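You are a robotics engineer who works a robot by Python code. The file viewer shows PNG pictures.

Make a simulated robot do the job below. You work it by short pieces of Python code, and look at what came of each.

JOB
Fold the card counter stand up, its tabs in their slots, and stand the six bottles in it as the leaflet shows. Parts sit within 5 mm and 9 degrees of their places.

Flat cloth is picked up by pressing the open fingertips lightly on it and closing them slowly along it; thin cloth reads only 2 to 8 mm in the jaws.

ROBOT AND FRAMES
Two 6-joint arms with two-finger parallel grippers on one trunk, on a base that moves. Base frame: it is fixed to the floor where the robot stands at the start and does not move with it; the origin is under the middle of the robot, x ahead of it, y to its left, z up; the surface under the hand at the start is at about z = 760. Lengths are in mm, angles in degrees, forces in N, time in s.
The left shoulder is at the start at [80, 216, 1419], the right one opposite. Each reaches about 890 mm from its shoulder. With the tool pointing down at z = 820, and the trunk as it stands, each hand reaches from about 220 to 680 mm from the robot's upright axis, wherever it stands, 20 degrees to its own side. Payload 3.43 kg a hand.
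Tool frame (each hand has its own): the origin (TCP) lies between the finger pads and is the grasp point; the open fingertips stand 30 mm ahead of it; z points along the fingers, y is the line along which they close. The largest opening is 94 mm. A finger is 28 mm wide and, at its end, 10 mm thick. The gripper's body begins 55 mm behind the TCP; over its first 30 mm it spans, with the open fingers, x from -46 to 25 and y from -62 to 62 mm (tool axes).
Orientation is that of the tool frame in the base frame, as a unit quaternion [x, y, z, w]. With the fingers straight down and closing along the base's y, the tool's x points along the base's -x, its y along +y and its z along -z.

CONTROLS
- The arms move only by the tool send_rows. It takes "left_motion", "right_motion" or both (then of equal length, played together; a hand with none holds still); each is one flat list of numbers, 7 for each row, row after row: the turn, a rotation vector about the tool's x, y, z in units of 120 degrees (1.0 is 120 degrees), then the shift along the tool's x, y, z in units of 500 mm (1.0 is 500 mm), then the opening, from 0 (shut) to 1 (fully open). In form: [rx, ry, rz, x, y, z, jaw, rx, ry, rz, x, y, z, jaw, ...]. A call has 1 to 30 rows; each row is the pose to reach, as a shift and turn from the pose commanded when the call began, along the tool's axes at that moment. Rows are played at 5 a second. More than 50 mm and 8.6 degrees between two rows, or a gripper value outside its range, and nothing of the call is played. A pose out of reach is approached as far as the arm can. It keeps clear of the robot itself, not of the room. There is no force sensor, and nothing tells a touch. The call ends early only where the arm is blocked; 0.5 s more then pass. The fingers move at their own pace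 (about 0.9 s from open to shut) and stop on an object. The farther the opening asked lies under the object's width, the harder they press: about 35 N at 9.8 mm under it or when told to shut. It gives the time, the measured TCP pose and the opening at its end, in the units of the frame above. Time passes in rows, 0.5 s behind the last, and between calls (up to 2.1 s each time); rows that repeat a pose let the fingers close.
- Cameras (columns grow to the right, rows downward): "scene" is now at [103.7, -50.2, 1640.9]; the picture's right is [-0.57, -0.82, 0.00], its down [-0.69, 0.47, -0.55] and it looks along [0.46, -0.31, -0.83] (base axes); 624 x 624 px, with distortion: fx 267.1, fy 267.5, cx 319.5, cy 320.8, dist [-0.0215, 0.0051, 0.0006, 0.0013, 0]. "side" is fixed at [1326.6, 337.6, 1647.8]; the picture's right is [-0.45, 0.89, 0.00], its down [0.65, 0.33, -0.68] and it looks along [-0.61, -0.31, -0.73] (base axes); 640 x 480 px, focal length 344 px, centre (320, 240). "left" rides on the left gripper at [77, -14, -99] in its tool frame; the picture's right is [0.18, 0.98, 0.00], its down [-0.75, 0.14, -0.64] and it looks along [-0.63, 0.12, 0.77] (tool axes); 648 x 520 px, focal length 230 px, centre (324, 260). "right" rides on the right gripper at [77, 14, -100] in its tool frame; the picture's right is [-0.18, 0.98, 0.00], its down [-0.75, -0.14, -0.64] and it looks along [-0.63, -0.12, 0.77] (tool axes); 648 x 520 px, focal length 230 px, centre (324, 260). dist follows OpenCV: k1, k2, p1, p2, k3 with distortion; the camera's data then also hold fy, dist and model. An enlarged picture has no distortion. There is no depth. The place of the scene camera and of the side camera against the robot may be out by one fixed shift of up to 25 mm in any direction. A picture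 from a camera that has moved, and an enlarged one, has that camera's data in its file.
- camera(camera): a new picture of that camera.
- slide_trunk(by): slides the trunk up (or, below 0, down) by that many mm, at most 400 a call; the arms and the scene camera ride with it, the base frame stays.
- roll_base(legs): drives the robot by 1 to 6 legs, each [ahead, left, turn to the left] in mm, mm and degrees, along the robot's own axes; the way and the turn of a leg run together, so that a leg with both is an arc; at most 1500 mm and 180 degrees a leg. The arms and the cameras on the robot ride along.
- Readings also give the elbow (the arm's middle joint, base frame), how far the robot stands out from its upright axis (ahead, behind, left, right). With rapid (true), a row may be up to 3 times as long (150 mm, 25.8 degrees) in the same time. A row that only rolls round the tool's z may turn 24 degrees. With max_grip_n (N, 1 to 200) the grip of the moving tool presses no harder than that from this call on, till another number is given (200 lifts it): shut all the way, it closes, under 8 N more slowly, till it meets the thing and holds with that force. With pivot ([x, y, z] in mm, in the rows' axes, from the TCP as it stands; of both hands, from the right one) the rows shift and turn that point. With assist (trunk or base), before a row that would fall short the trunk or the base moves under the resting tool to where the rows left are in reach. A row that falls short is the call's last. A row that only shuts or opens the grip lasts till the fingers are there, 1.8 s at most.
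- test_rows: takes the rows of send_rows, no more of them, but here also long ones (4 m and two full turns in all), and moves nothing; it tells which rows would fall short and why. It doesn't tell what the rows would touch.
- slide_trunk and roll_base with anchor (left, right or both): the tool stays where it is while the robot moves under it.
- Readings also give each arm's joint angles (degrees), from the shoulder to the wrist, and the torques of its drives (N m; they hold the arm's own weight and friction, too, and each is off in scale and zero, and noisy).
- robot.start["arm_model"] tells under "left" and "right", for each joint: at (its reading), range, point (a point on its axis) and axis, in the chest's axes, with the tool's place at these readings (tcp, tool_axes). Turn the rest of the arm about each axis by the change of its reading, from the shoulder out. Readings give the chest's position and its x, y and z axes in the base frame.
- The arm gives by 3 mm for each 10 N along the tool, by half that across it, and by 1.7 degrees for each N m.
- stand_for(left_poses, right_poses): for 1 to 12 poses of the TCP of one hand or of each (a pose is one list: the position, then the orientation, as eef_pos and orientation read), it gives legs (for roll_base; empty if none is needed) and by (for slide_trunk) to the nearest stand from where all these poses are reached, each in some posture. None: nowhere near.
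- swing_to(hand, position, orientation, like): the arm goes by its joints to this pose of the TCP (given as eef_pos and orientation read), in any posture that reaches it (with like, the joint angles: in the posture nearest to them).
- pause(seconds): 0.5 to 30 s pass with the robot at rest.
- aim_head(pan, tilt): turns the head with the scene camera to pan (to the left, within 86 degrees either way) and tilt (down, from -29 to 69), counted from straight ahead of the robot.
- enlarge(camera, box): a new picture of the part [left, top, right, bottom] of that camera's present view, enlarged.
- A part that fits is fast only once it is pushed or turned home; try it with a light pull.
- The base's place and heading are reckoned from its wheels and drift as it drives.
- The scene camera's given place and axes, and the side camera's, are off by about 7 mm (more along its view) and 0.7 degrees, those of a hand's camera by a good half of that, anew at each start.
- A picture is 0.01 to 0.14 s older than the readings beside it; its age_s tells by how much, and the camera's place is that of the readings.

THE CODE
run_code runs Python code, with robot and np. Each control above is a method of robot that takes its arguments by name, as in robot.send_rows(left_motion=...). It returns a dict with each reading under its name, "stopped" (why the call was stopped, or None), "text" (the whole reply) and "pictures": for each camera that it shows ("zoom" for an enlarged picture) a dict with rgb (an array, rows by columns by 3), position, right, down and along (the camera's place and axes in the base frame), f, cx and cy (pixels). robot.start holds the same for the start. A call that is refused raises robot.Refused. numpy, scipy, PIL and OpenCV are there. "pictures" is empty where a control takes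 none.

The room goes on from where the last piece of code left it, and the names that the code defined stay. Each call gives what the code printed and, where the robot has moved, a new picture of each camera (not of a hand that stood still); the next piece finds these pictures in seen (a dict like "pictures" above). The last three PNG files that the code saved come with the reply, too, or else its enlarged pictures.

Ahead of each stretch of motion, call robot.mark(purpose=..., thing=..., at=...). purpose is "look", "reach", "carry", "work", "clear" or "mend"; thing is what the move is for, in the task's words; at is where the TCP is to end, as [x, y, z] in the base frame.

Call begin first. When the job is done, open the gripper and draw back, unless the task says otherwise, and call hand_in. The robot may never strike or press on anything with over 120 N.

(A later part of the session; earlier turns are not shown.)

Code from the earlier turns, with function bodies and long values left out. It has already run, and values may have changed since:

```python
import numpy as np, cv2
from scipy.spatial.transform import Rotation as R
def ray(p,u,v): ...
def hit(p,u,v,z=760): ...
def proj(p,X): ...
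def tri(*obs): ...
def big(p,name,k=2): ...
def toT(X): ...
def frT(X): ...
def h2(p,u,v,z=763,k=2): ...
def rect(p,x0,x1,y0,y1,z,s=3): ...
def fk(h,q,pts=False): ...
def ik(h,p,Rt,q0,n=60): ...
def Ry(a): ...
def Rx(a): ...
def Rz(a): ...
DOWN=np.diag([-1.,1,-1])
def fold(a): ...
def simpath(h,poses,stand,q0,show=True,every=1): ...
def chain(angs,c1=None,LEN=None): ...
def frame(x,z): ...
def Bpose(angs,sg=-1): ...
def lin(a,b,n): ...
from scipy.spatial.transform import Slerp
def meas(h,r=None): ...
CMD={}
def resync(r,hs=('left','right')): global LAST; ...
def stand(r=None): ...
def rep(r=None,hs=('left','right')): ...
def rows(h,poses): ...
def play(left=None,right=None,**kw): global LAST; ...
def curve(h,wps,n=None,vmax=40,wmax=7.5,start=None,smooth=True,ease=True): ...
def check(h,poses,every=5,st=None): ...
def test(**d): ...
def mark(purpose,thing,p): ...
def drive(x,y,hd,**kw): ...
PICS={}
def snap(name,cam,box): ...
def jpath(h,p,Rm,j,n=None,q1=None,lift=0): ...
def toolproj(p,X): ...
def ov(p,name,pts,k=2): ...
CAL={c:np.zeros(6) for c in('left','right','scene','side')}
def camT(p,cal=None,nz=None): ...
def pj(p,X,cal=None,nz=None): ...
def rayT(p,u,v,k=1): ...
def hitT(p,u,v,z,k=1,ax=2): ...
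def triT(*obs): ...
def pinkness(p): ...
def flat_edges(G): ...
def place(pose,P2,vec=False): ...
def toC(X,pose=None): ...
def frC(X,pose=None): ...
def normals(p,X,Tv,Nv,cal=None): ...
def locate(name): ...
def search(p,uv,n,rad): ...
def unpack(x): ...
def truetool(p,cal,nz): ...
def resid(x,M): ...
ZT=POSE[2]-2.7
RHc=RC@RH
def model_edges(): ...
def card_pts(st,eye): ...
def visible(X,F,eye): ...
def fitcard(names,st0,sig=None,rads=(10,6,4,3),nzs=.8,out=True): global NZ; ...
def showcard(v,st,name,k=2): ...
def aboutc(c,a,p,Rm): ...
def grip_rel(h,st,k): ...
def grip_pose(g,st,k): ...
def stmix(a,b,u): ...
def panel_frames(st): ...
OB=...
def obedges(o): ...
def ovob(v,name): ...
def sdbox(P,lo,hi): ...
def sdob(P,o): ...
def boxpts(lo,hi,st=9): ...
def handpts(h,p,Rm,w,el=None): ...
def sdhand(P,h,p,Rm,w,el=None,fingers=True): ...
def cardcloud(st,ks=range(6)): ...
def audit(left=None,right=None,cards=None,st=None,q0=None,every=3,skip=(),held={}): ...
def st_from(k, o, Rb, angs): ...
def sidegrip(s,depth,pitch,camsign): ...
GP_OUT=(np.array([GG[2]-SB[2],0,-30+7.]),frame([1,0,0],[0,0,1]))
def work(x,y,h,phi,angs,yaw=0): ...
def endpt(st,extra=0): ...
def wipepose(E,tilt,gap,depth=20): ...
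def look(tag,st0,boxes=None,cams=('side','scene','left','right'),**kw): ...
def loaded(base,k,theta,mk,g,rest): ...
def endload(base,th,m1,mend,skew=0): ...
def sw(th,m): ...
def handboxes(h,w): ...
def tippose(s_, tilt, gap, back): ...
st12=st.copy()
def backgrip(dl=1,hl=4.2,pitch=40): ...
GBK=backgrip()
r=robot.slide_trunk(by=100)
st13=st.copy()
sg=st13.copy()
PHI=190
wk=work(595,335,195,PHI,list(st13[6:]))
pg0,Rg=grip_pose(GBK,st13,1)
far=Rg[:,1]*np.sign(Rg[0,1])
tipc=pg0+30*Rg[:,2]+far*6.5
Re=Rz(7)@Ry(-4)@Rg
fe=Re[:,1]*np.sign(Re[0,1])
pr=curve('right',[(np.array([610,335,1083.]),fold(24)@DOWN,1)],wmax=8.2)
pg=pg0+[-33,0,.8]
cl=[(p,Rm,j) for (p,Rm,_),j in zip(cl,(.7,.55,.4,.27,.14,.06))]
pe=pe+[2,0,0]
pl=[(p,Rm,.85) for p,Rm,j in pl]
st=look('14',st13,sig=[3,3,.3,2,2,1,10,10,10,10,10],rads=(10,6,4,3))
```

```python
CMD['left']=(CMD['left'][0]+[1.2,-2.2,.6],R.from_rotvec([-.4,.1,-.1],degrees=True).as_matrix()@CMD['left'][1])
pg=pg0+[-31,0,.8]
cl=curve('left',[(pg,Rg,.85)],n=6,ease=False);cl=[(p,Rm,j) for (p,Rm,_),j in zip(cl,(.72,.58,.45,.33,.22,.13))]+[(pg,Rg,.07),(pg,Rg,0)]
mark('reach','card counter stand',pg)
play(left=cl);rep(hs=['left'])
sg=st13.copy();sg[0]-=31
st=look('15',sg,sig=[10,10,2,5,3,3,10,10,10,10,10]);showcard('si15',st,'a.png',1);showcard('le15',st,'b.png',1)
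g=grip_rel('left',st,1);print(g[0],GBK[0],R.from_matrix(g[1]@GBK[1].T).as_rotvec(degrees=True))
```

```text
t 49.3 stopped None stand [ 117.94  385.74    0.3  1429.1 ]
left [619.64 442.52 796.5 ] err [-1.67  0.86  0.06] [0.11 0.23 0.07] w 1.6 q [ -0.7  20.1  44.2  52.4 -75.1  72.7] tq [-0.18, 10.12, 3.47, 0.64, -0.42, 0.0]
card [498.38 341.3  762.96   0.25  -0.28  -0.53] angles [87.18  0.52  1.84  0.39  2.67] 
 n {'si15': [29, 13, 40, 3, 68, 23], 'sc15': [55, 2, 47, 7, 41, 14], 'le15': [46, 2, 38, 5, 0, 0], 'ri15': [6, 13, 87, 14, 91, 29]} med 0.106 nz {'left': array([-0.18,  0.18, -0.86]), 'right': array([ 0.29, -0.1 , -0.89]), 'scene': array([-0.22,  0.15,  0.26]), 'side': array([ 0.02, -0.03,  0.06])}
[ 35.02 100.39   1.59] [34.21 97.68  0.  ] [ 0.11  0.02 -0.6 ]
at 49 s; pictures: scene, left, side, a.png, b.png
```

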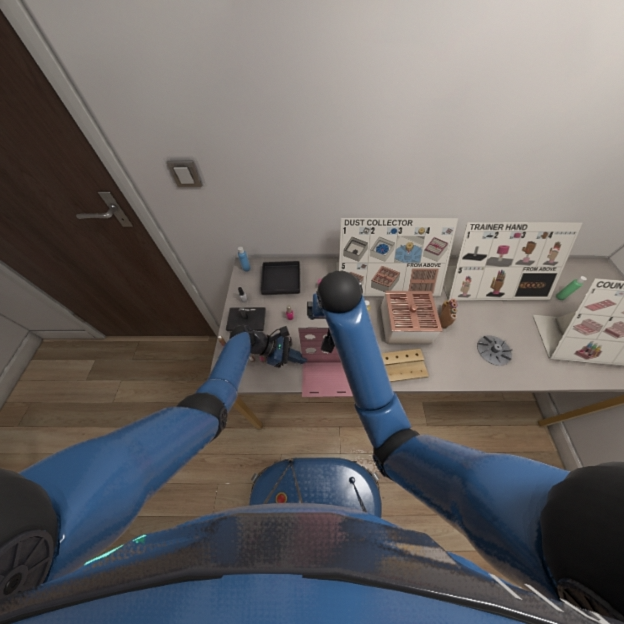

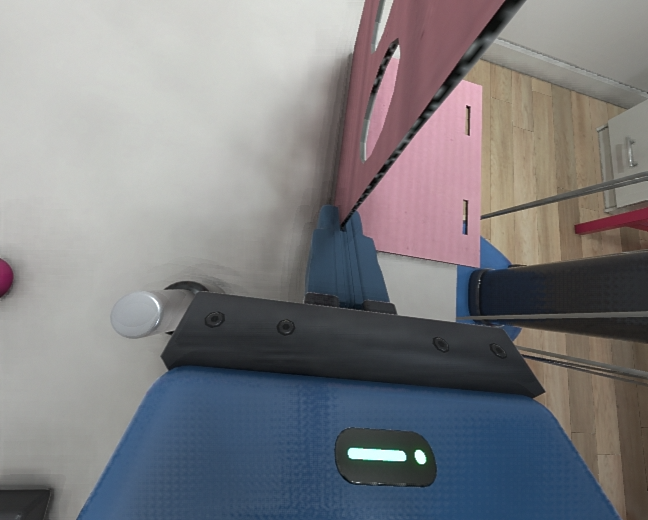

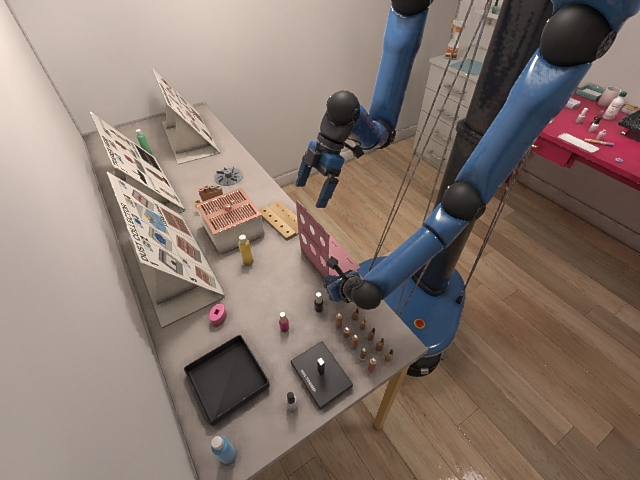

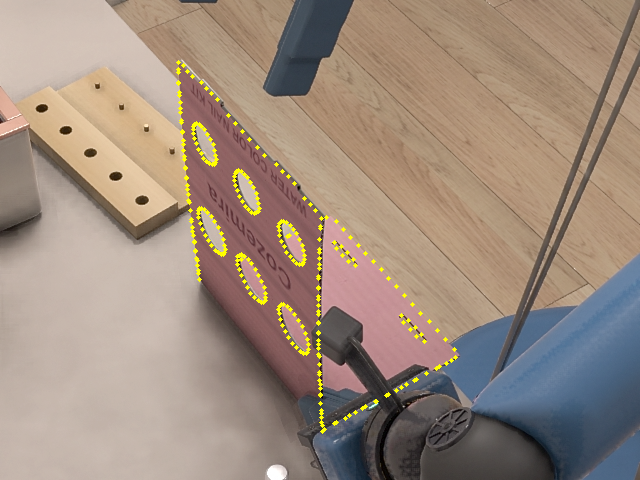

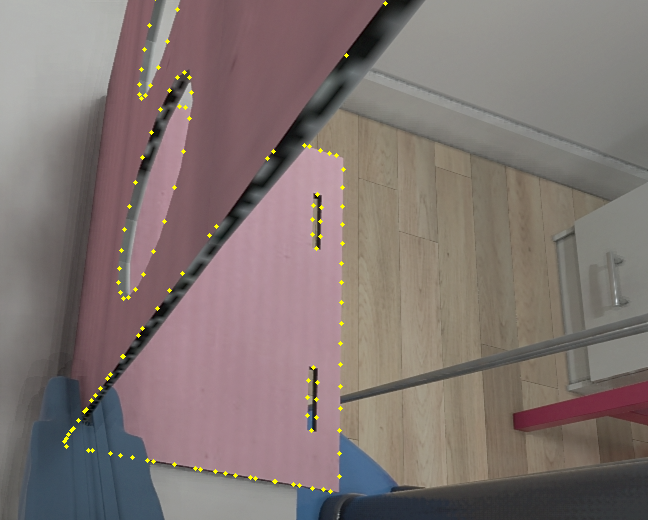

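```python
st15=st.copy();GL=(np.r_[g[0][:2],0],g[1]);A0=[87.3,1.2,2.5,.5,3]
wk=work(595,335,195,PHI,A0,yaw=.3)
CMD['left']=(CMD['left'][0]+[-.8,.6,0],CMD['left'][1])
c1a,Ra=panel_frames(st15)[1];c1b,Rb_=panel_frames(wk)[1];sl=Slerp([0,1],R.from_matrix([Ra,Rb_]));tot=np.degrees(R.from_matrix(Ra.T@Rb_).magnitude())
cs=[]
rolls=np.r_[.5,3,8,np.linspace(15,tot-9,12),tot-3.5,tot]
for ro in rolls:
    u=ro/tot;h1=np.interp(ro,[0,.5,3,8,30,50,70,tot],[1.5,6,17,30,76,112,152,c1b[2]-ZT]);o=c1a+(c1b-c1a)*u**1.5;o[2]=ZT+h1
    cs.append(st_from(1,o,sl(min(u,1)).as_matrix(),A0))
pl=[(*grip_pose(GL,c,1),0) for c in cs]
pp,Rp=grip_pose(GP_OUT,wk,2);pre=(pp-22*Rp[:,2],Rp,1)
pr=[(*CMD['right'],1)]*11+curve('right',[pre],n=8)
audit(pl,pr,cs,every=2);print(test(left=pl),test(right=pr))
```

```text
0 | l q[-1, 20, 45, 52, -75, 73] e0 blackcap 9 card 1:-1,0:4 | r q[-26, 12, 121, -11, -111, 21] e0 yellow 236 card 5:54,4:81 | hh 123 c-table 5
 2 | l q[-1, 13, 60, 52, -76, 73] e0 blackcap 24 card 1:-1,0:4 | r q[-26, 12, 121, -11, -111, 21] e0 yellow 236 card 5:36,4:59 | hh 103 c-table 13
 4 | l q[-1, 5, 75, 54, -71, 67] e0 blackcap 56 card 1:-1,0:4 | r q[-26, 12, 121, -11, -111, 21] e0 yellow 236 card 5:67,4:68 | hh 79 c-table 14
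 6 | l q[-1, 0, 83, 57, -64, 57] e0 blackcap 68 card 1:-1,0:4 | r q[-26, 12, 121, -11, -111, 21] e0 yellow 236 card 5:94,4:95 | hh 80 c-table 16
 8 | l q[-1, -4, 87, 64, -57, 44] e0 blackcap 79 card 1:-1,0:4 | r q[-26, 12, 121, -11, -111, 21] e0 yellow 236 card 5:104,3:109 | hh 97 c-table 20
10 | l q[-2, -6, 88, 74, -51, 26] e0 blackcap 89 card 1:-1,0:4 | r q[-26, 12, 121, -11, -111, 21] e0 yellow 236 card 5:105,2:110 | hh 94 c-table 32
12 | l q[-2, -7, 86, 87, -48, 5] e0 blackcap 99 card 1:-1,0:4 | r q[-26, 11, 119, -10, -111, 21] e0 yellow 225 card 2:84,1:86 | hh 78 c-table 49
14 | l q[-2, -5, 81, 102, -49, -18] e0 blackcap 92 card 1:-1,0:4 | r q[-25, 10, 116, -8, -111, 22] e0 blackcap 206 card 2:51,1:54 | hh 54 c-blackcap 53
16 | l q[-2, -3, 77, 111, -52, -32] e0 blackcap 89 card 1:-1,0:4 | r q[-25, 9, 112, -6, -111, 23] e0 blackcap 187 card 2:26,1:28 | hh 38 c-blackcap 55
18 | l q[-2, -3, 77, 111, -52, -32] e0 blackcap 89 card 1:-1,0:4 | r q[-25, 9, 110, -4, -110, 23] e0 blackcap 178 card 2:14,3:18 | hh 41 c-blackcap 55
every row is in reach every row is in reach
at 49 s; pictures: scene, side
```

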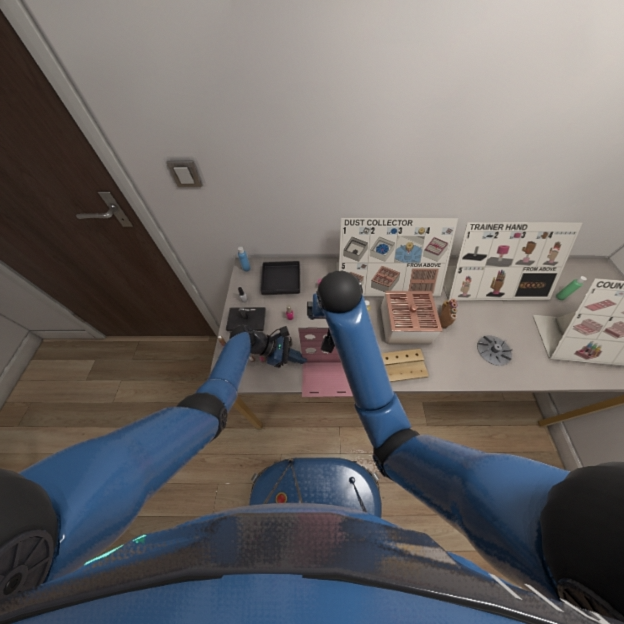

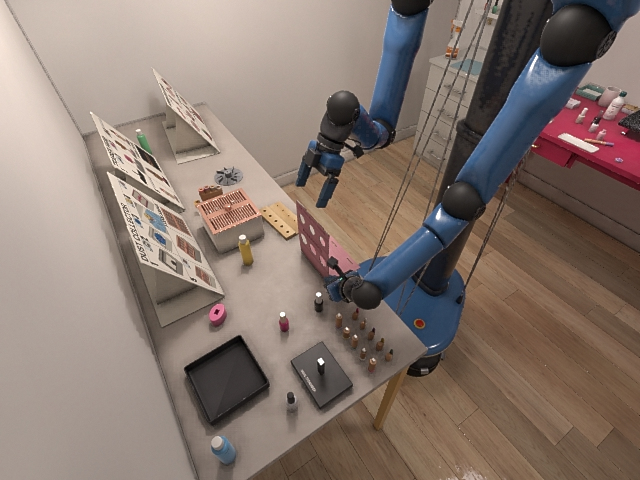

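```python
mark('carry','card counter stand',pl[-1][0])
play(left=pl,right=pr);rep()
SIGAIR=[4,4,4,2,3,2,5,5,5,5,5]
st=look('16',wk,sig=SIGAIR,rads=(16,10,6,4,3));showcard('si16',st,'a.png',1);showcard('le16',st,'b.png',1);showcard('ri16',st,'c.png',1)
def true_tool(h,v): return truetool(PICS[v],CAL[h],NZ[v])
def relk(pose,st,k):
    o,Rb=panel_frames(st)[k];return Rb.T@(pose[0]-o),Rb.T@pose[1]
g=relk(true_tool('right','ri16'),st,2);print('right in top frame',g[0],R.from_matrix(g[1]@GP_OUT[1].T).as_rotvec(degrees=True),'want',GP_OUT[0])
g=relk(true_tool('left','le16'),st,1);print('left in back frame',g[0],R.from_matrix(g[1]@GL[1].T).as_rotvec(degrees=True),GL[0])
```

```text
t 53.5 stopped None stand [ 118.03  385.79    0.3  1429.1 ]
left [644.35 435.26 960.8 ] err [-1.3  -0.39 -3.51] [ 0.3  -0.44 -0.12] w 1.6 q [ -2.4  -2.7  76.7 111.1 -51.8 -32.7] tq [-0.61, 5.13, 5.24, 0.77, -0.53, 0.02]
right [587.82 336.16 999.8 ] err [ 0.57  1.2  -0.34] [ 0.2   0.07 -0.14] w 92.7 q [ -24.6    9.2  110.5   -4.2 -110.6   22.9] tq [0.05, 11.65, 7.15, -0.02, 0.09, 0.07]
card [711.71 335.85 849.32   1.04 104.92  -0.93] angles [84.02  0.94  0.92  1.37 15.78] 
 n {'si16': [66, 9, 42, 5, 33, 4], 'sc16': [0, 4, 35, 7, 61, 17], 'le16': [47, 3, 36, 4, 0, 0], 'ri16': [1, 3, 78, 12, 79, 0]} med 0.091 nz {'left': array([ 1.95,  0.14, -1.79]), 'right': array([ 0.61, -2.36, -0.83]), 'scene': array([-0.24, -0.05, -0.04]), 'side': array([-0.08,  0.02,  0.13])}
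right in top frame [ 25.25  -1.2  -46.65] [ 0.02 -0.04  0.05] want [ 26.93   0.   -23.  ]
left in back frame [ 34.73 100.2    2.64] [-0.1  -0.33 -0.04] [ 35.02 100.39   0.  ]
at 54 s; pictures: scene, right, left, side, a.png, b.png, c.png
```

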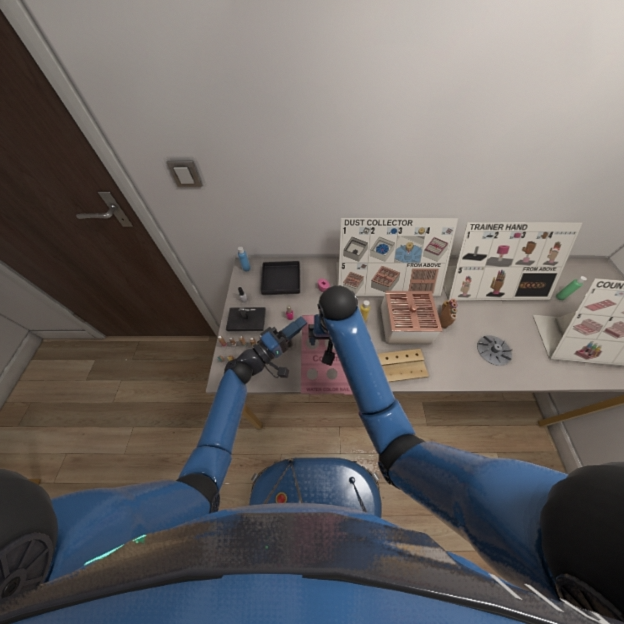

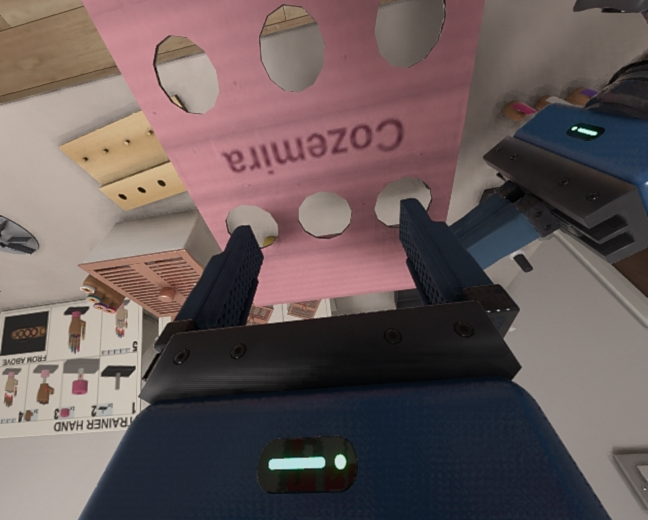

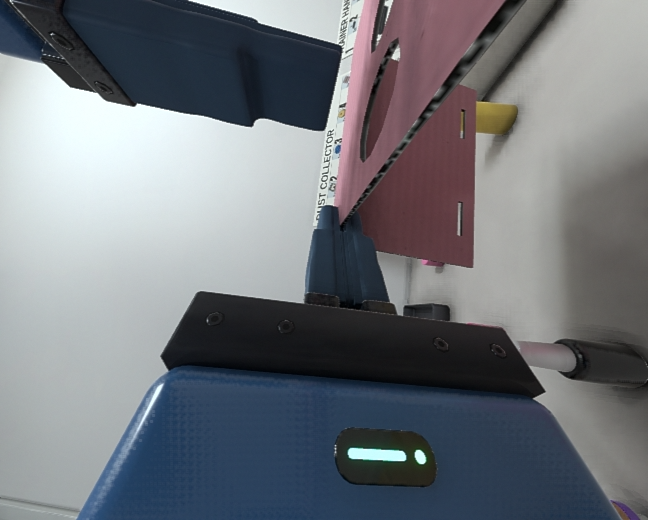

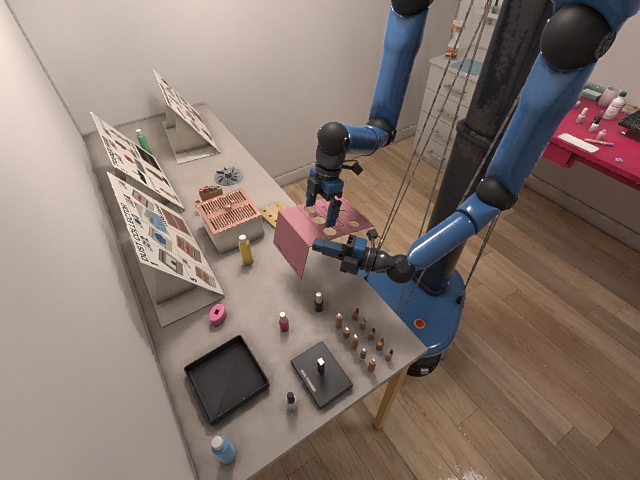

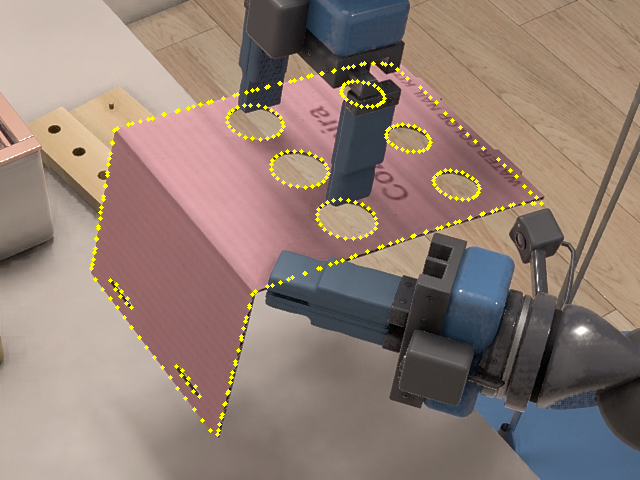

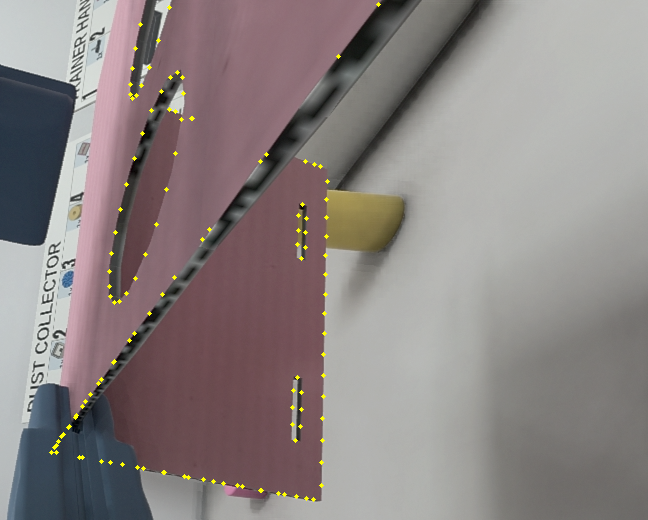

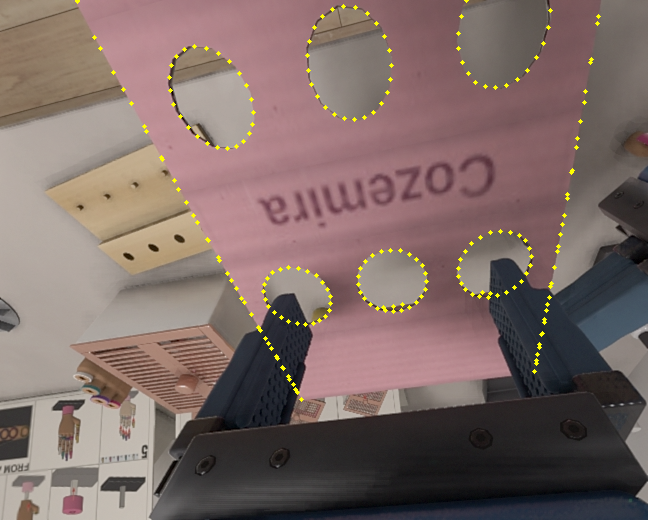

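```python
st16=st.copy();st16[10]=3
tp,tR=true_tool('right','ri16');CMD['right']=(tp,tR)
pp,Rp=grip_pose(GP_OUT,st16,2)
mark('reach','card counter stand',pp)
play(right=[(pp-d*Rp[:,2],Rp,1) for d in(17,10,4,0)]);rep(hs=['right'])
st=look('17',st16,sig=SIGAIR,rads=(6,4,3))
g=relk(true_tool('right','ri17'),st,2);print('right in top frame',g[0],R.from_matrix(g[1]@GP_OUT[1].T).as_rotvec(degrees=True),'want',GP_OUT[0])
```

```text
t 54.7 stopped None stand [ 118.03  385.79    0.3  1429.1 ]
right [589.37 336.49 977.6 ] err [-1.43  1.47  2.24] [-0.04 -0.05  0.02] w 92.7 q [ -24.5    8.4  107.1   -4.1 -106.3   23.2] tq [0.11, 10.67, 8.0, -0.11, 0.23, 0.06]
card [711.85 335.89 849.3    1.06 104.97  -0.96] angles [83.88  1.05  0.76  1.8   0.56] 
 n {'si17': [66, 9, 47, 3, 25, 2], 'sc17': [0, 5, 29, 7, 58, 17], 'le17': [46, 3, 29, 5, 0, 0], 'ri17': [9, 3, 59, 14, 72, 0]} med 0.11 nz {'left': array([ 1.91,  0.14, -1.78]), 'right': array([ 2.29, -1.89, -0.38]), 'scene': array([-0.44, -0.02,  0.11]), 'side': array([-0.03,  0.02,  0.07])}
right in top frame [ 25.83  -0.42 -24.64] [ 0.02 -0.02 -0.03] want [ 26.93   0.   -23.  ]
at 55 s; pictures: scene, right, side, 201_zoom.png, 203_zoom.png, 205_zoom.png
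```

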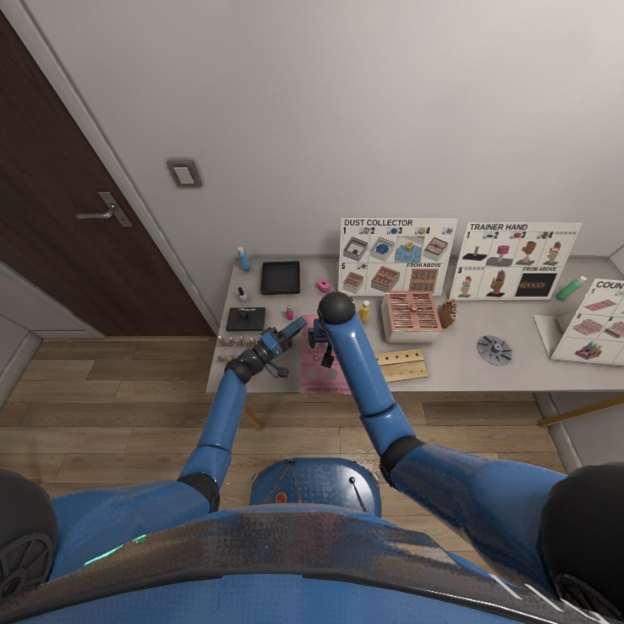

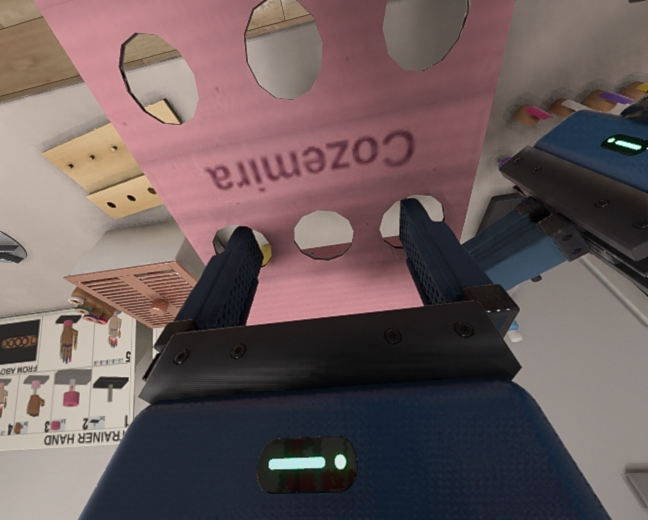

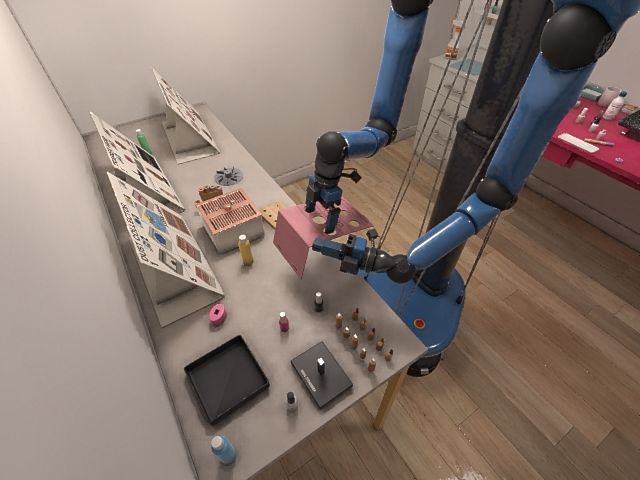

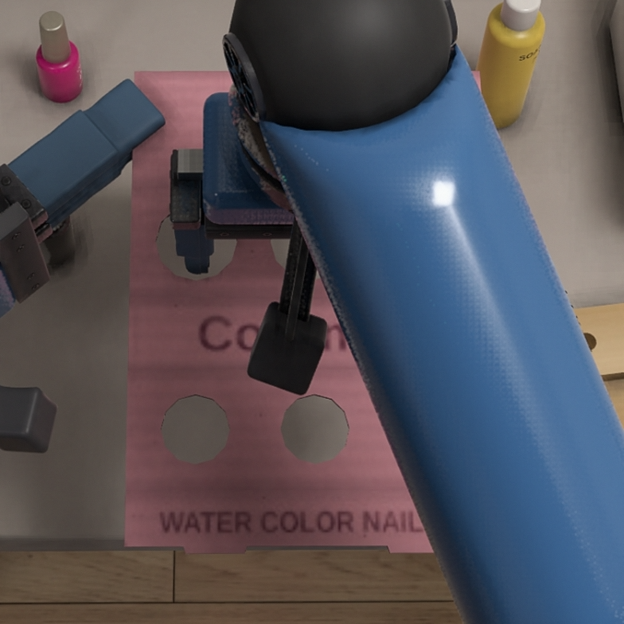

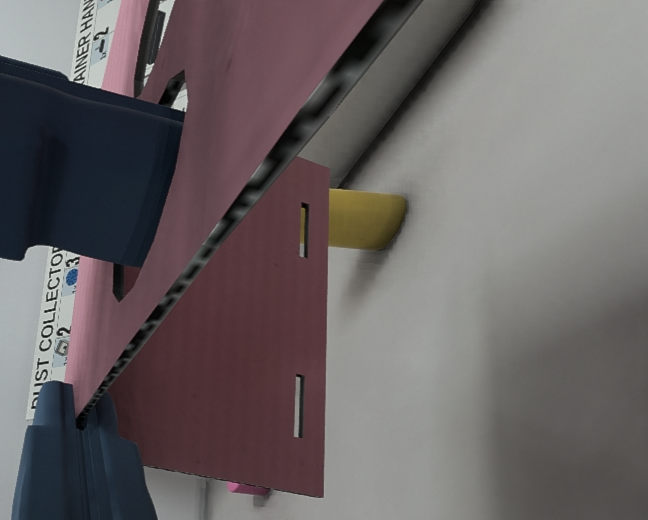

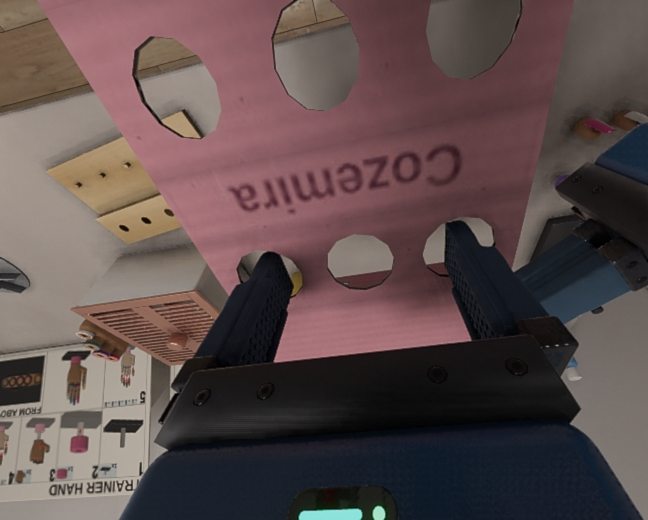

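```python
st17=st.copy();o2,R2=panel_frames(st17)[2]
p_=CMD['right'][0]+R2@np.array([1.0,.4,1.8]);R_=CMD['right'][1]
mark('work','card counter stand',p_)
play(right=[(p_,R_,1),(p_,R_,0)],max_grip_n=200);rep()
st=look('18',st17,sig=SIGAIR,rads=(6,4,3));st18=st.copy()
GR=relk(true_tool('right','ri18'),st,2);print('right in top frame',GR[0],R.from_matrix(GR[1]@GP_OUT[1].T).as_rotvec(degrees=True))
GL=grip_rel('left',st,1);print('left',GL[0])
GRc=relk(CMD['right'],st,2)
ctr=panel_frames(st18)[2][0]+panel_frames(st18)[2][1]@np.array([27,0,0]);R2=panel_frames(st18)[2][1]
def wstate(angs,dphi=0,dp=(0,0,0)):
    Rb=R2@fold(dphi);return st_from(2,ctr+dp-Rb@np.array([27,0,0]),Rb,list(angs))
def c2path(vals):
    cs=[wstate([min(85,85-(a-116)*.65),a,*st18[8:]],dphi=15*a/136) for a in vals]
    return [(*grip_pose(GL,c,1),0) for c in cs],[(*grip_pose(GRc,c,2),0) for c in cs],cs
pl,pr,cs=c2path([4,10,18,26,34,42,50,58,66,72,75])
audit(pl,pr,cs,every=5,held={'right':81});print(test(left=pl,right=pr))
play(left=pl,right=pr);rep()
st=look('19',cs[-1],sig=SIGAIR,rads=(16,10,6,4,3));showcard('si19',st,'a.png',1);showcard('le19',st,'b.png',1);showcard('ri19',st,'c.png',1)
g=relk(true_tool('right','ri19'),st,2);print('right',g[0],R.from_matrix(g[1]@GR[1].T).as_rotvec(degrees=True))
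g=relk(true_tool('left','le19'),st,1);print('left',g[0],R.from_matrix(g[1]@GL[1].T).as_rotvec(degrees=True))
```

```text
t 56.1 stopped None stand [ 117.94  385.74    0.3  1429.1 ]
left [643.18 437.24 962.5 ] err [-2.47  1.59 -1.81] [ 0.43 -0.35 -0.11] w 1.6 q [ -2.1  -2.7  76.6 110.9 -52.1 -32.6] tq [-0.88, 6.07, 5.17, 0.74, -0.96, 0.0]
right [590.02 336.76 973.6 ] err [-0.1   1.33  0.18] [-0.21 -0.22 -0.25] w 81.4 q [ -24.6    8.3  106.7   -4.4 -105.8   23.5] tq [-1.08, 12.16, 7.38, 0.44, 0.46, -0.04]
card [711.53 336.94 849.17   0.74 104.95  -0.81] angles [84.    1.13  0.61  1.77  0.91] 
 n {'si18': [67, 9, 47, 2, 25, 3], 'sc18': [0, 5, 29, 7, 58, 16], 'le18': [46, 3, 19, 6, 0, 0], 'ri18': [7, 0, 60, 14, 71, 0]} med 0.11 nz {'left': array([ 1.67, -0.09, -2.46]), 'right': array([ 0.44, -1.19, -1.92]), 'scene': array([-0.31,  0.06,  0.11]), 'side': array([-0.05,  0.05,  0.06])}
right in top frame [ 27.61  -1.05 -19.63] [ 0.16 -0.01  0.1 ]
left [ 37.33 100.67  -1.49]
 0 | l q[-2, -3, 78, 108, -51, -29] e0 blackcap 89 card 1:-3,0:6 | r q[-25, 8, 107, -4, -105, 23] e0 blackcap 160 card 2:-5,3:11 | hh 41 c-blackcap 53
 5 | l q[-2, -4, 91, 70, -52, 31] e0 blackcap 105 card 1:-3,0:6 | r q[-26, 6, 109, -6, -102, 24] e0 blackcap 160 card 2:-5,3:11 | hh 40 c-table 59
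10 | l q[-2, 1, 93, 52, -70, 68] e0 blackcap 101 card 1:-3,0:6 | r q[-27, 4, 111, -8, -98, 24] e0 blackcap 161 card 2:-5,3:11 | hh 33 c-table 75
every row is in reach
t 58.6 stopped None stand [ 117.94  385.74    0.3  1429.1 ]
left [632.98 438.2  942.1 ] err [-0.65  0.59 -1.02] [ 0.18 -0.19 -0.33] w 1.6 q [ -1.7   0.9  93.8  52.3 -70.7  67.8] tq [0.0, 7.1, 5.61, 0.64, 0.26, 0.08]
right [586.68 338.5  974.3 ] err [-0.47  2.82  1.72] [-0.18  0.11 -0.53] w 81.4 q [-27.    3.7 111.1  -8.4 -98.5  25.1] tq [-0.06, 10.0, 7.55, 0.02, 0.22, -0.23]
card [559.26 338.46 833.68  -0.27  39.94   0.2 ] angles [83.75 74.23  1.06  1.18  2.34] 
 n {'si19': [13, 11, 57, 8, 29, 6], 'sc19': [1, 0, 16, 7, 46, 13], 'le19': [25, 3, 14, 5, 27, 0], 'ri19': [4, 0, 48, 13, 68, 0]} med 0.113 nz {'left': array([ 0.1 ,  0.2 , -1.71]), 'right': array([ 1.02, -1.24, -1.43]), 'scene': array([-0.13,  0.02, -0.1 ]), 'side': array([-0.06,  0.02,  0.14])}
right [ 26.43  -0.65 -20.47] [ 0.05 -0.08 -0.07]
left [ 34.46 100.65   0.27] [-0.28  0.06 -0.17]
at 59 s; pictures: scene, right, left, side, a.png, b.png, c.png
```

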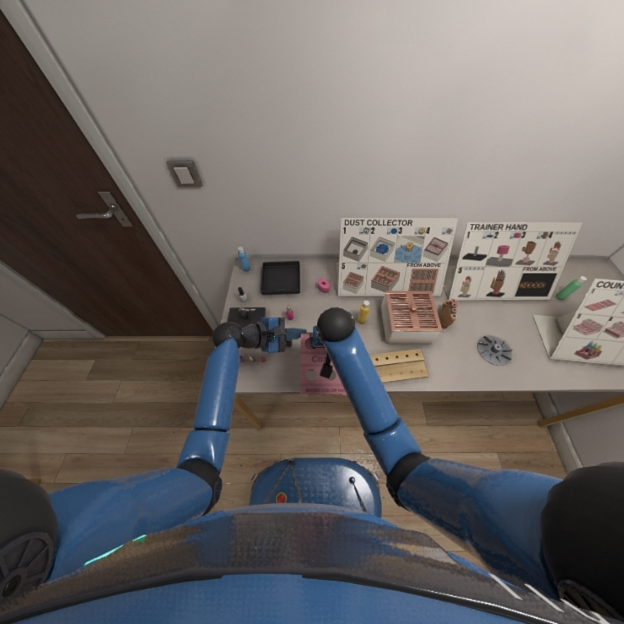

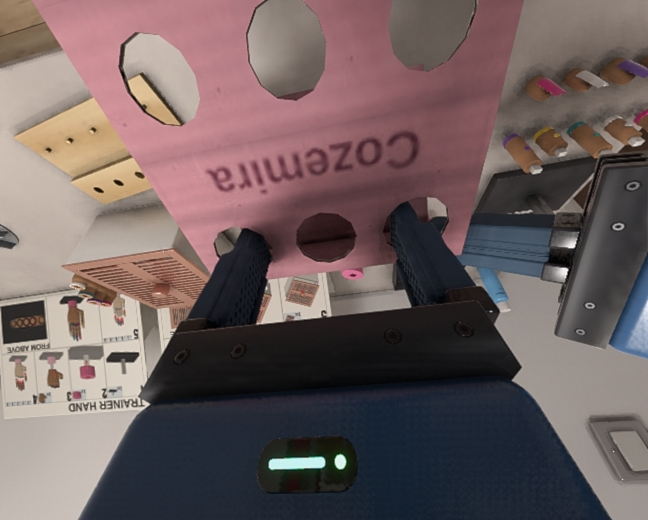

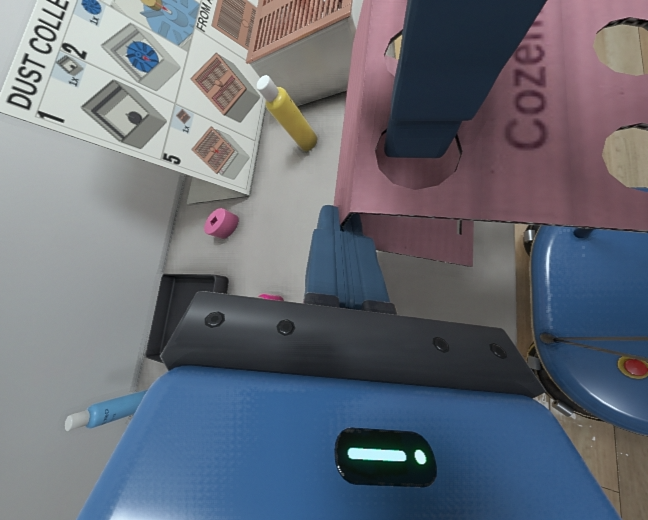

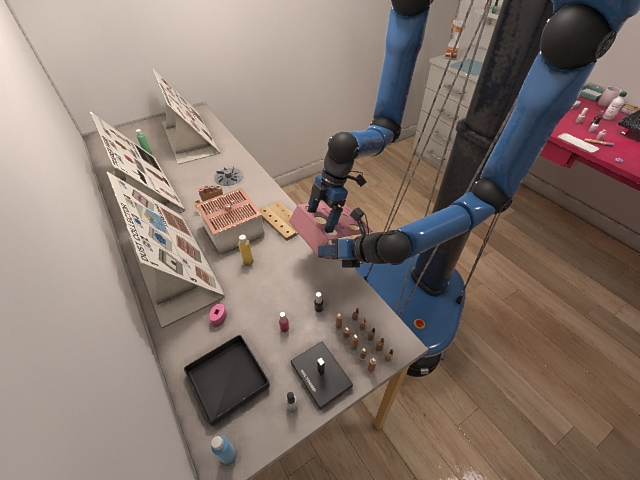

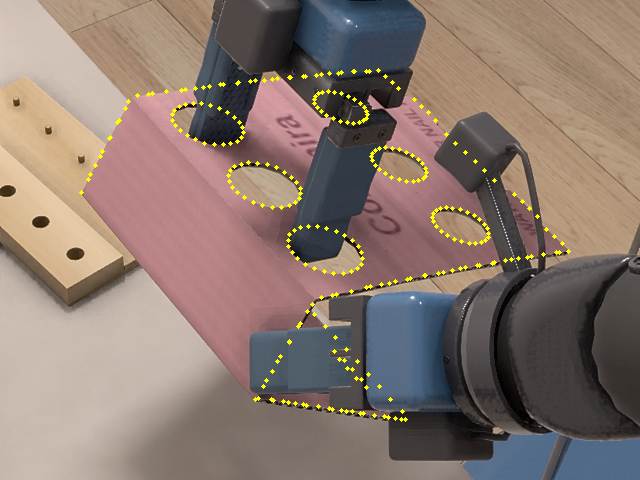

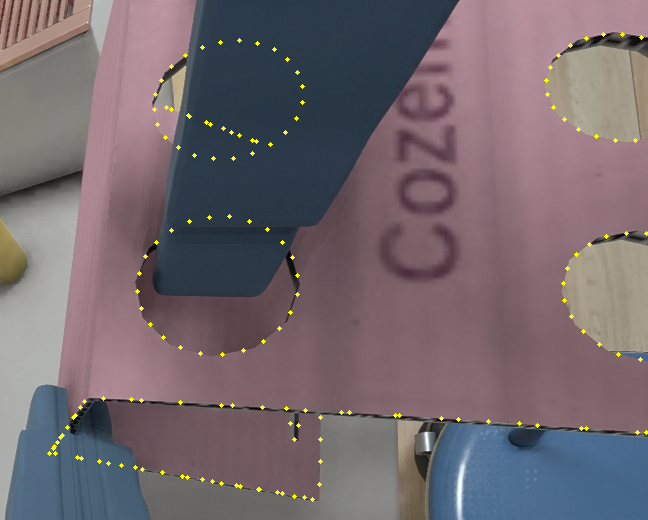

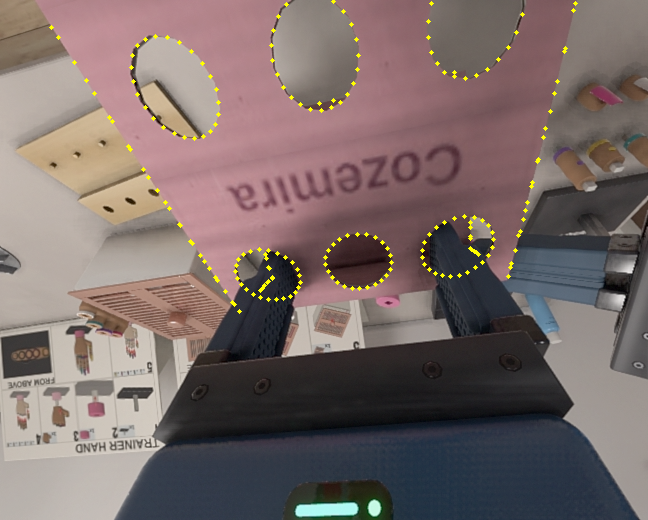

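```python
GL=(np.array([35.5,100.7,-.5]),GL[1])
pl,pr,cs=c2path([80,88,96,104,112,119,126,132,136.5,138.5])
audit(pl,pr,cs,every=3,held={'right':81});tx=test(left=pl,right=pr);print(tx)
if tx.startswith('every'):
    play(left=pl,right=pr);rep()
    st=look('20',cs[-1],sig=SIGAIR,rads=(16,10,6,4,3));showcard('si20',st,'a.png',1);showcard('le20',st,'b.png',1);showcard('ri20',st,'c.png',1)
    g=relk(true_tool('right','ri20'),st,2);print('right',g[0],R.from_matrix(g[1]@GR[1].T).as_rotvec(degrees=True))
    g=relk(true_tool('left','le20'),st,1);print('left',g[0],R.from_matrix(g[1]@GL[1].T).as_rotvec(degrees=True))
```

```text
0 | l q[-2, 2, 92, 51, -73, 72] e0 blackcap 100 card 1:-2,0:4 | r q[-27, 3, 111, -8, -97, 25] e0 blackcap 161 card 2:-5,3:11 | hh 33 c-table 80
 3 | l q[-2, 8, 87, 49, -88, 89] e0 blackcap 101 card 1:-2,0:4 | r q[-27, 2, 112, -10, -95, 25] e0 blackcap 162 card 2:-5,1:10 | hh 28 c-blackcap 103
 6 | l q[-2, 15, 79, 50, -99, 103] e0 blackcap 107 card 1:-2,2:3 | r q[-28, 0, 113, -11, -92, 26] e0 blackcap 162 card 2:-5,1:5 | hh 22 c-blackcap 117
 9 | l q[-1, 18, 73, 52, -105, 109] e0 blackcap 104 card 1:-2,2:3 | r q[-28, 0, 114, -12, -91, 26] e0 blackcap 162 card 2:-5,1:1 | hh 19 c-blackcap 127
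every row is in reach
t 60.9 stopped None stand [ 117.94  385.74    0.3  1429.1 ]
left [609.85 436.88 941.4 ] err [ 0.03 -0.47 -0.32] [ 0.07 -0.2  -0.32] w 1.6 q [  -1.5   18.1   73.5   51.7 -104.9  109.3] tq [-0.76, 9.0, 4.61, 0.73, -0.63, 0.08]
right [585.02 337.76 972.8 ] err [0.28 2.34 1.27] [-0.25  0.47 -0.28] w 81.2 q [-28.6   0.1 113.4 -11.7 -91.7  26.4] tq [-0.33, 11.12, 9.43, 0.16, 1.24, -0.09]
card [475.41 338.08 907.74  -0.07   0.51   0.13] angles [ 67.05 136.94  -2.53  -1.13   0.3 ] 
 n {'si20': [6, 0, 66, 1, 55, 5], 'sc20': [2, 0, 23, 7, 29, 14], 'le20': [12, 2, 44, 10, 63, 13], 'ri20': [0, 0, 48, 14, 57, 0]} med 0.083 nz {'left': array([-0.32,  0.07, -0.22]), 'right': array([ 1.05, -0.45, -0.39]), 'scene': array([-0.09,  0.13,  0.15]), 'side': array([-0.01,  0.01,  0.06])}
right [ 27.14  -0.35 -21.4 ] [-0.01 -0.19 -0.14]
left [34.48 99.06  0.41] [-0.23  0.41 -0.23]
at 61 s; pictures: scene, right, left, side, a.png, b.png, c.png
```

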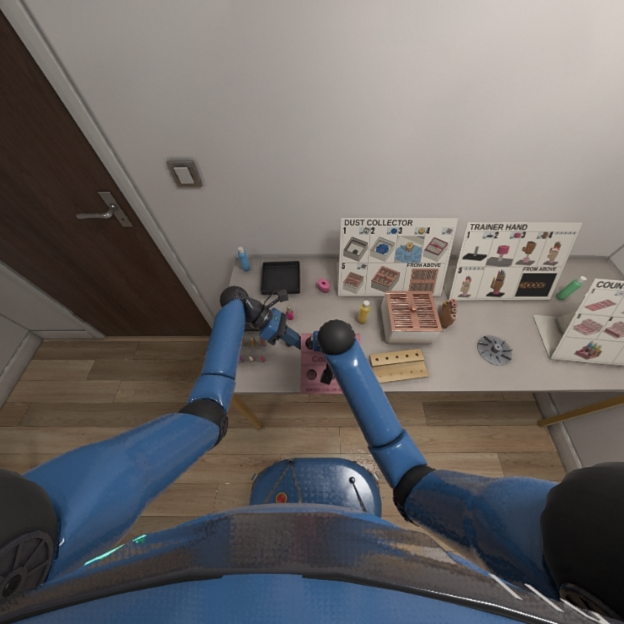

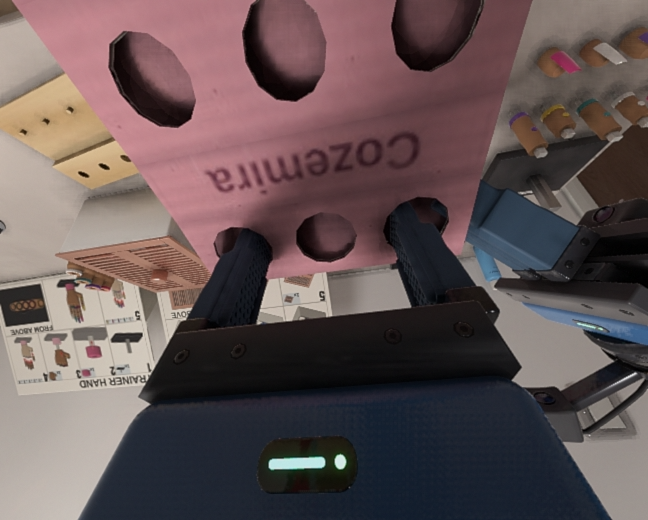

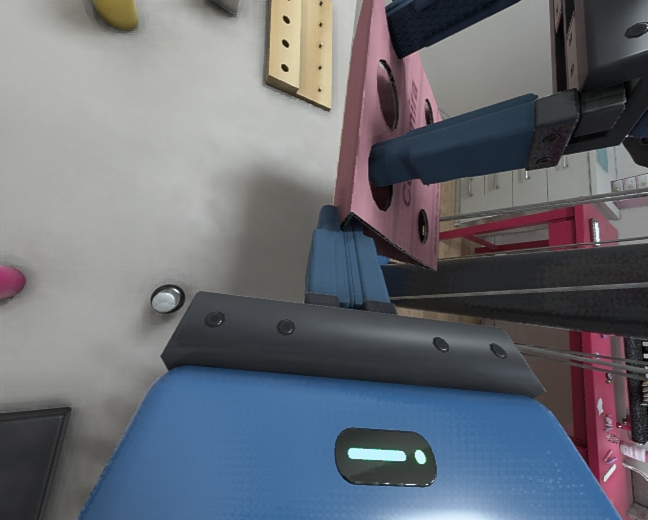

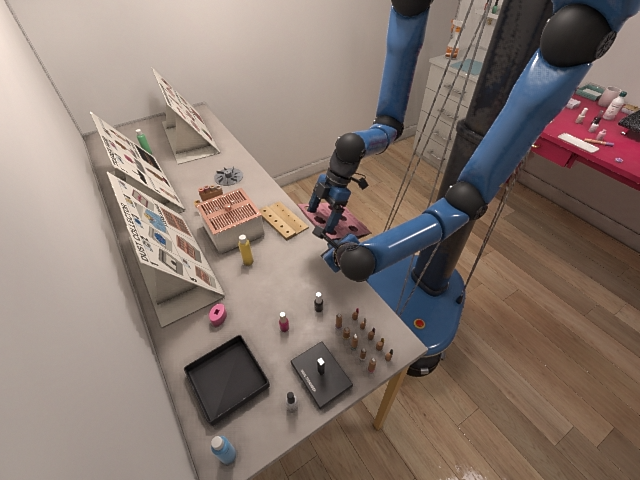

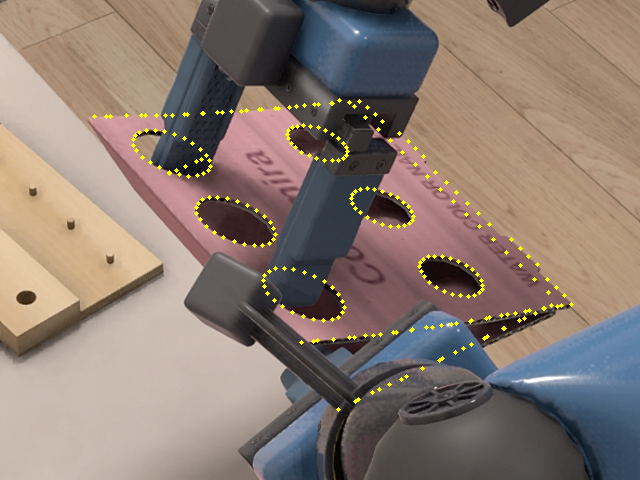

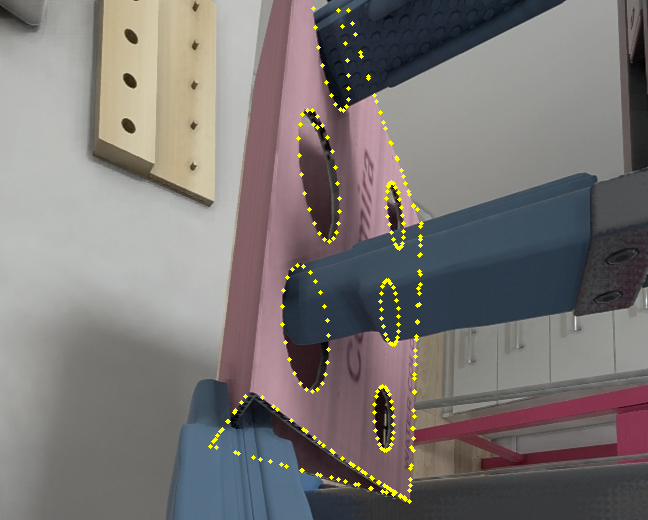

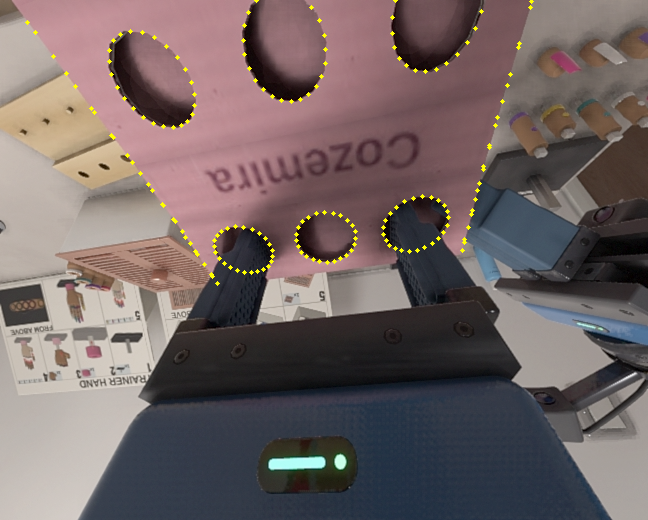

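```python
st20=st.copy()
pl,pr,cs=c2path([141.3,141.5,139,133,125,117,109,101,95,92])
pl+= [(pl[-1][0],pl[-1][1],.25)]
play(left=pl,right=pr);rep()
st=look('21',cs[-1],sig=SIGAIR,rads=(16,10,6,4,3));showcard('si21',st,'a.png',1);showcard('le21',st,'b.png',1);showcard('ri21',st,'c.png',1)
g=relk(true_tool('right','ri21'),st,2);print('right',g[0],R.from_matrix(g[1]@GR[1].T).as_rotvec(degrees=True))
```

```text
t 63.7 stopped None stand [ 118.03  385.79    0.3  1429.1 ]
left [625.49 437.73 937.4 ] err [-2.36  0.17 -1.65] [ 0.23 -0.1   0.17] w 23.5 q [ -1.9   4.7  91.3  49.1 -80.8  81.5] tq [-0.77, 7.72, 4.97, 0.83, 0.19, -0.15]
right [585.78 337.86 975.6 ] err [-0.71  2.28  3.28] [-0.08 -0.24  0.13] w 81.2 q [-27.6   2.5 112.2  -9.3 -96.3  25.1] tq [0.65, 9.02, 7.98, -0.16, 0.34, 0.0]
card [539.86 338.66 836.81   0.2   35.87   0.3 ] angles [72.3  92.09 -0.97 -1.86  1.26] 
 n {'si21': [3, 11, 59, 8, 28, 6], 'sc21': [9, 0, 17, 7, 29, 14], 'le21': [21, 2, 20, 2, 38, 12], 'ri21': [15, 0, 52, 13, 65, 0]} med 0.095 nz {'left': array([ 0.13,  0.2 , -0.49]), 'right': array([ 0.49, -0.01, -0.08]), 'scene': array([-0.2 , -0.01,  0.13]), 'side': array([-0.05, -0.03,  0.05])}
right [ 27.63  -0.47 -21.45] [-0.02  0.06 -0.17]
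at 64 s; pictures: scene, right, left, side, a.png, b.png, c.png
```

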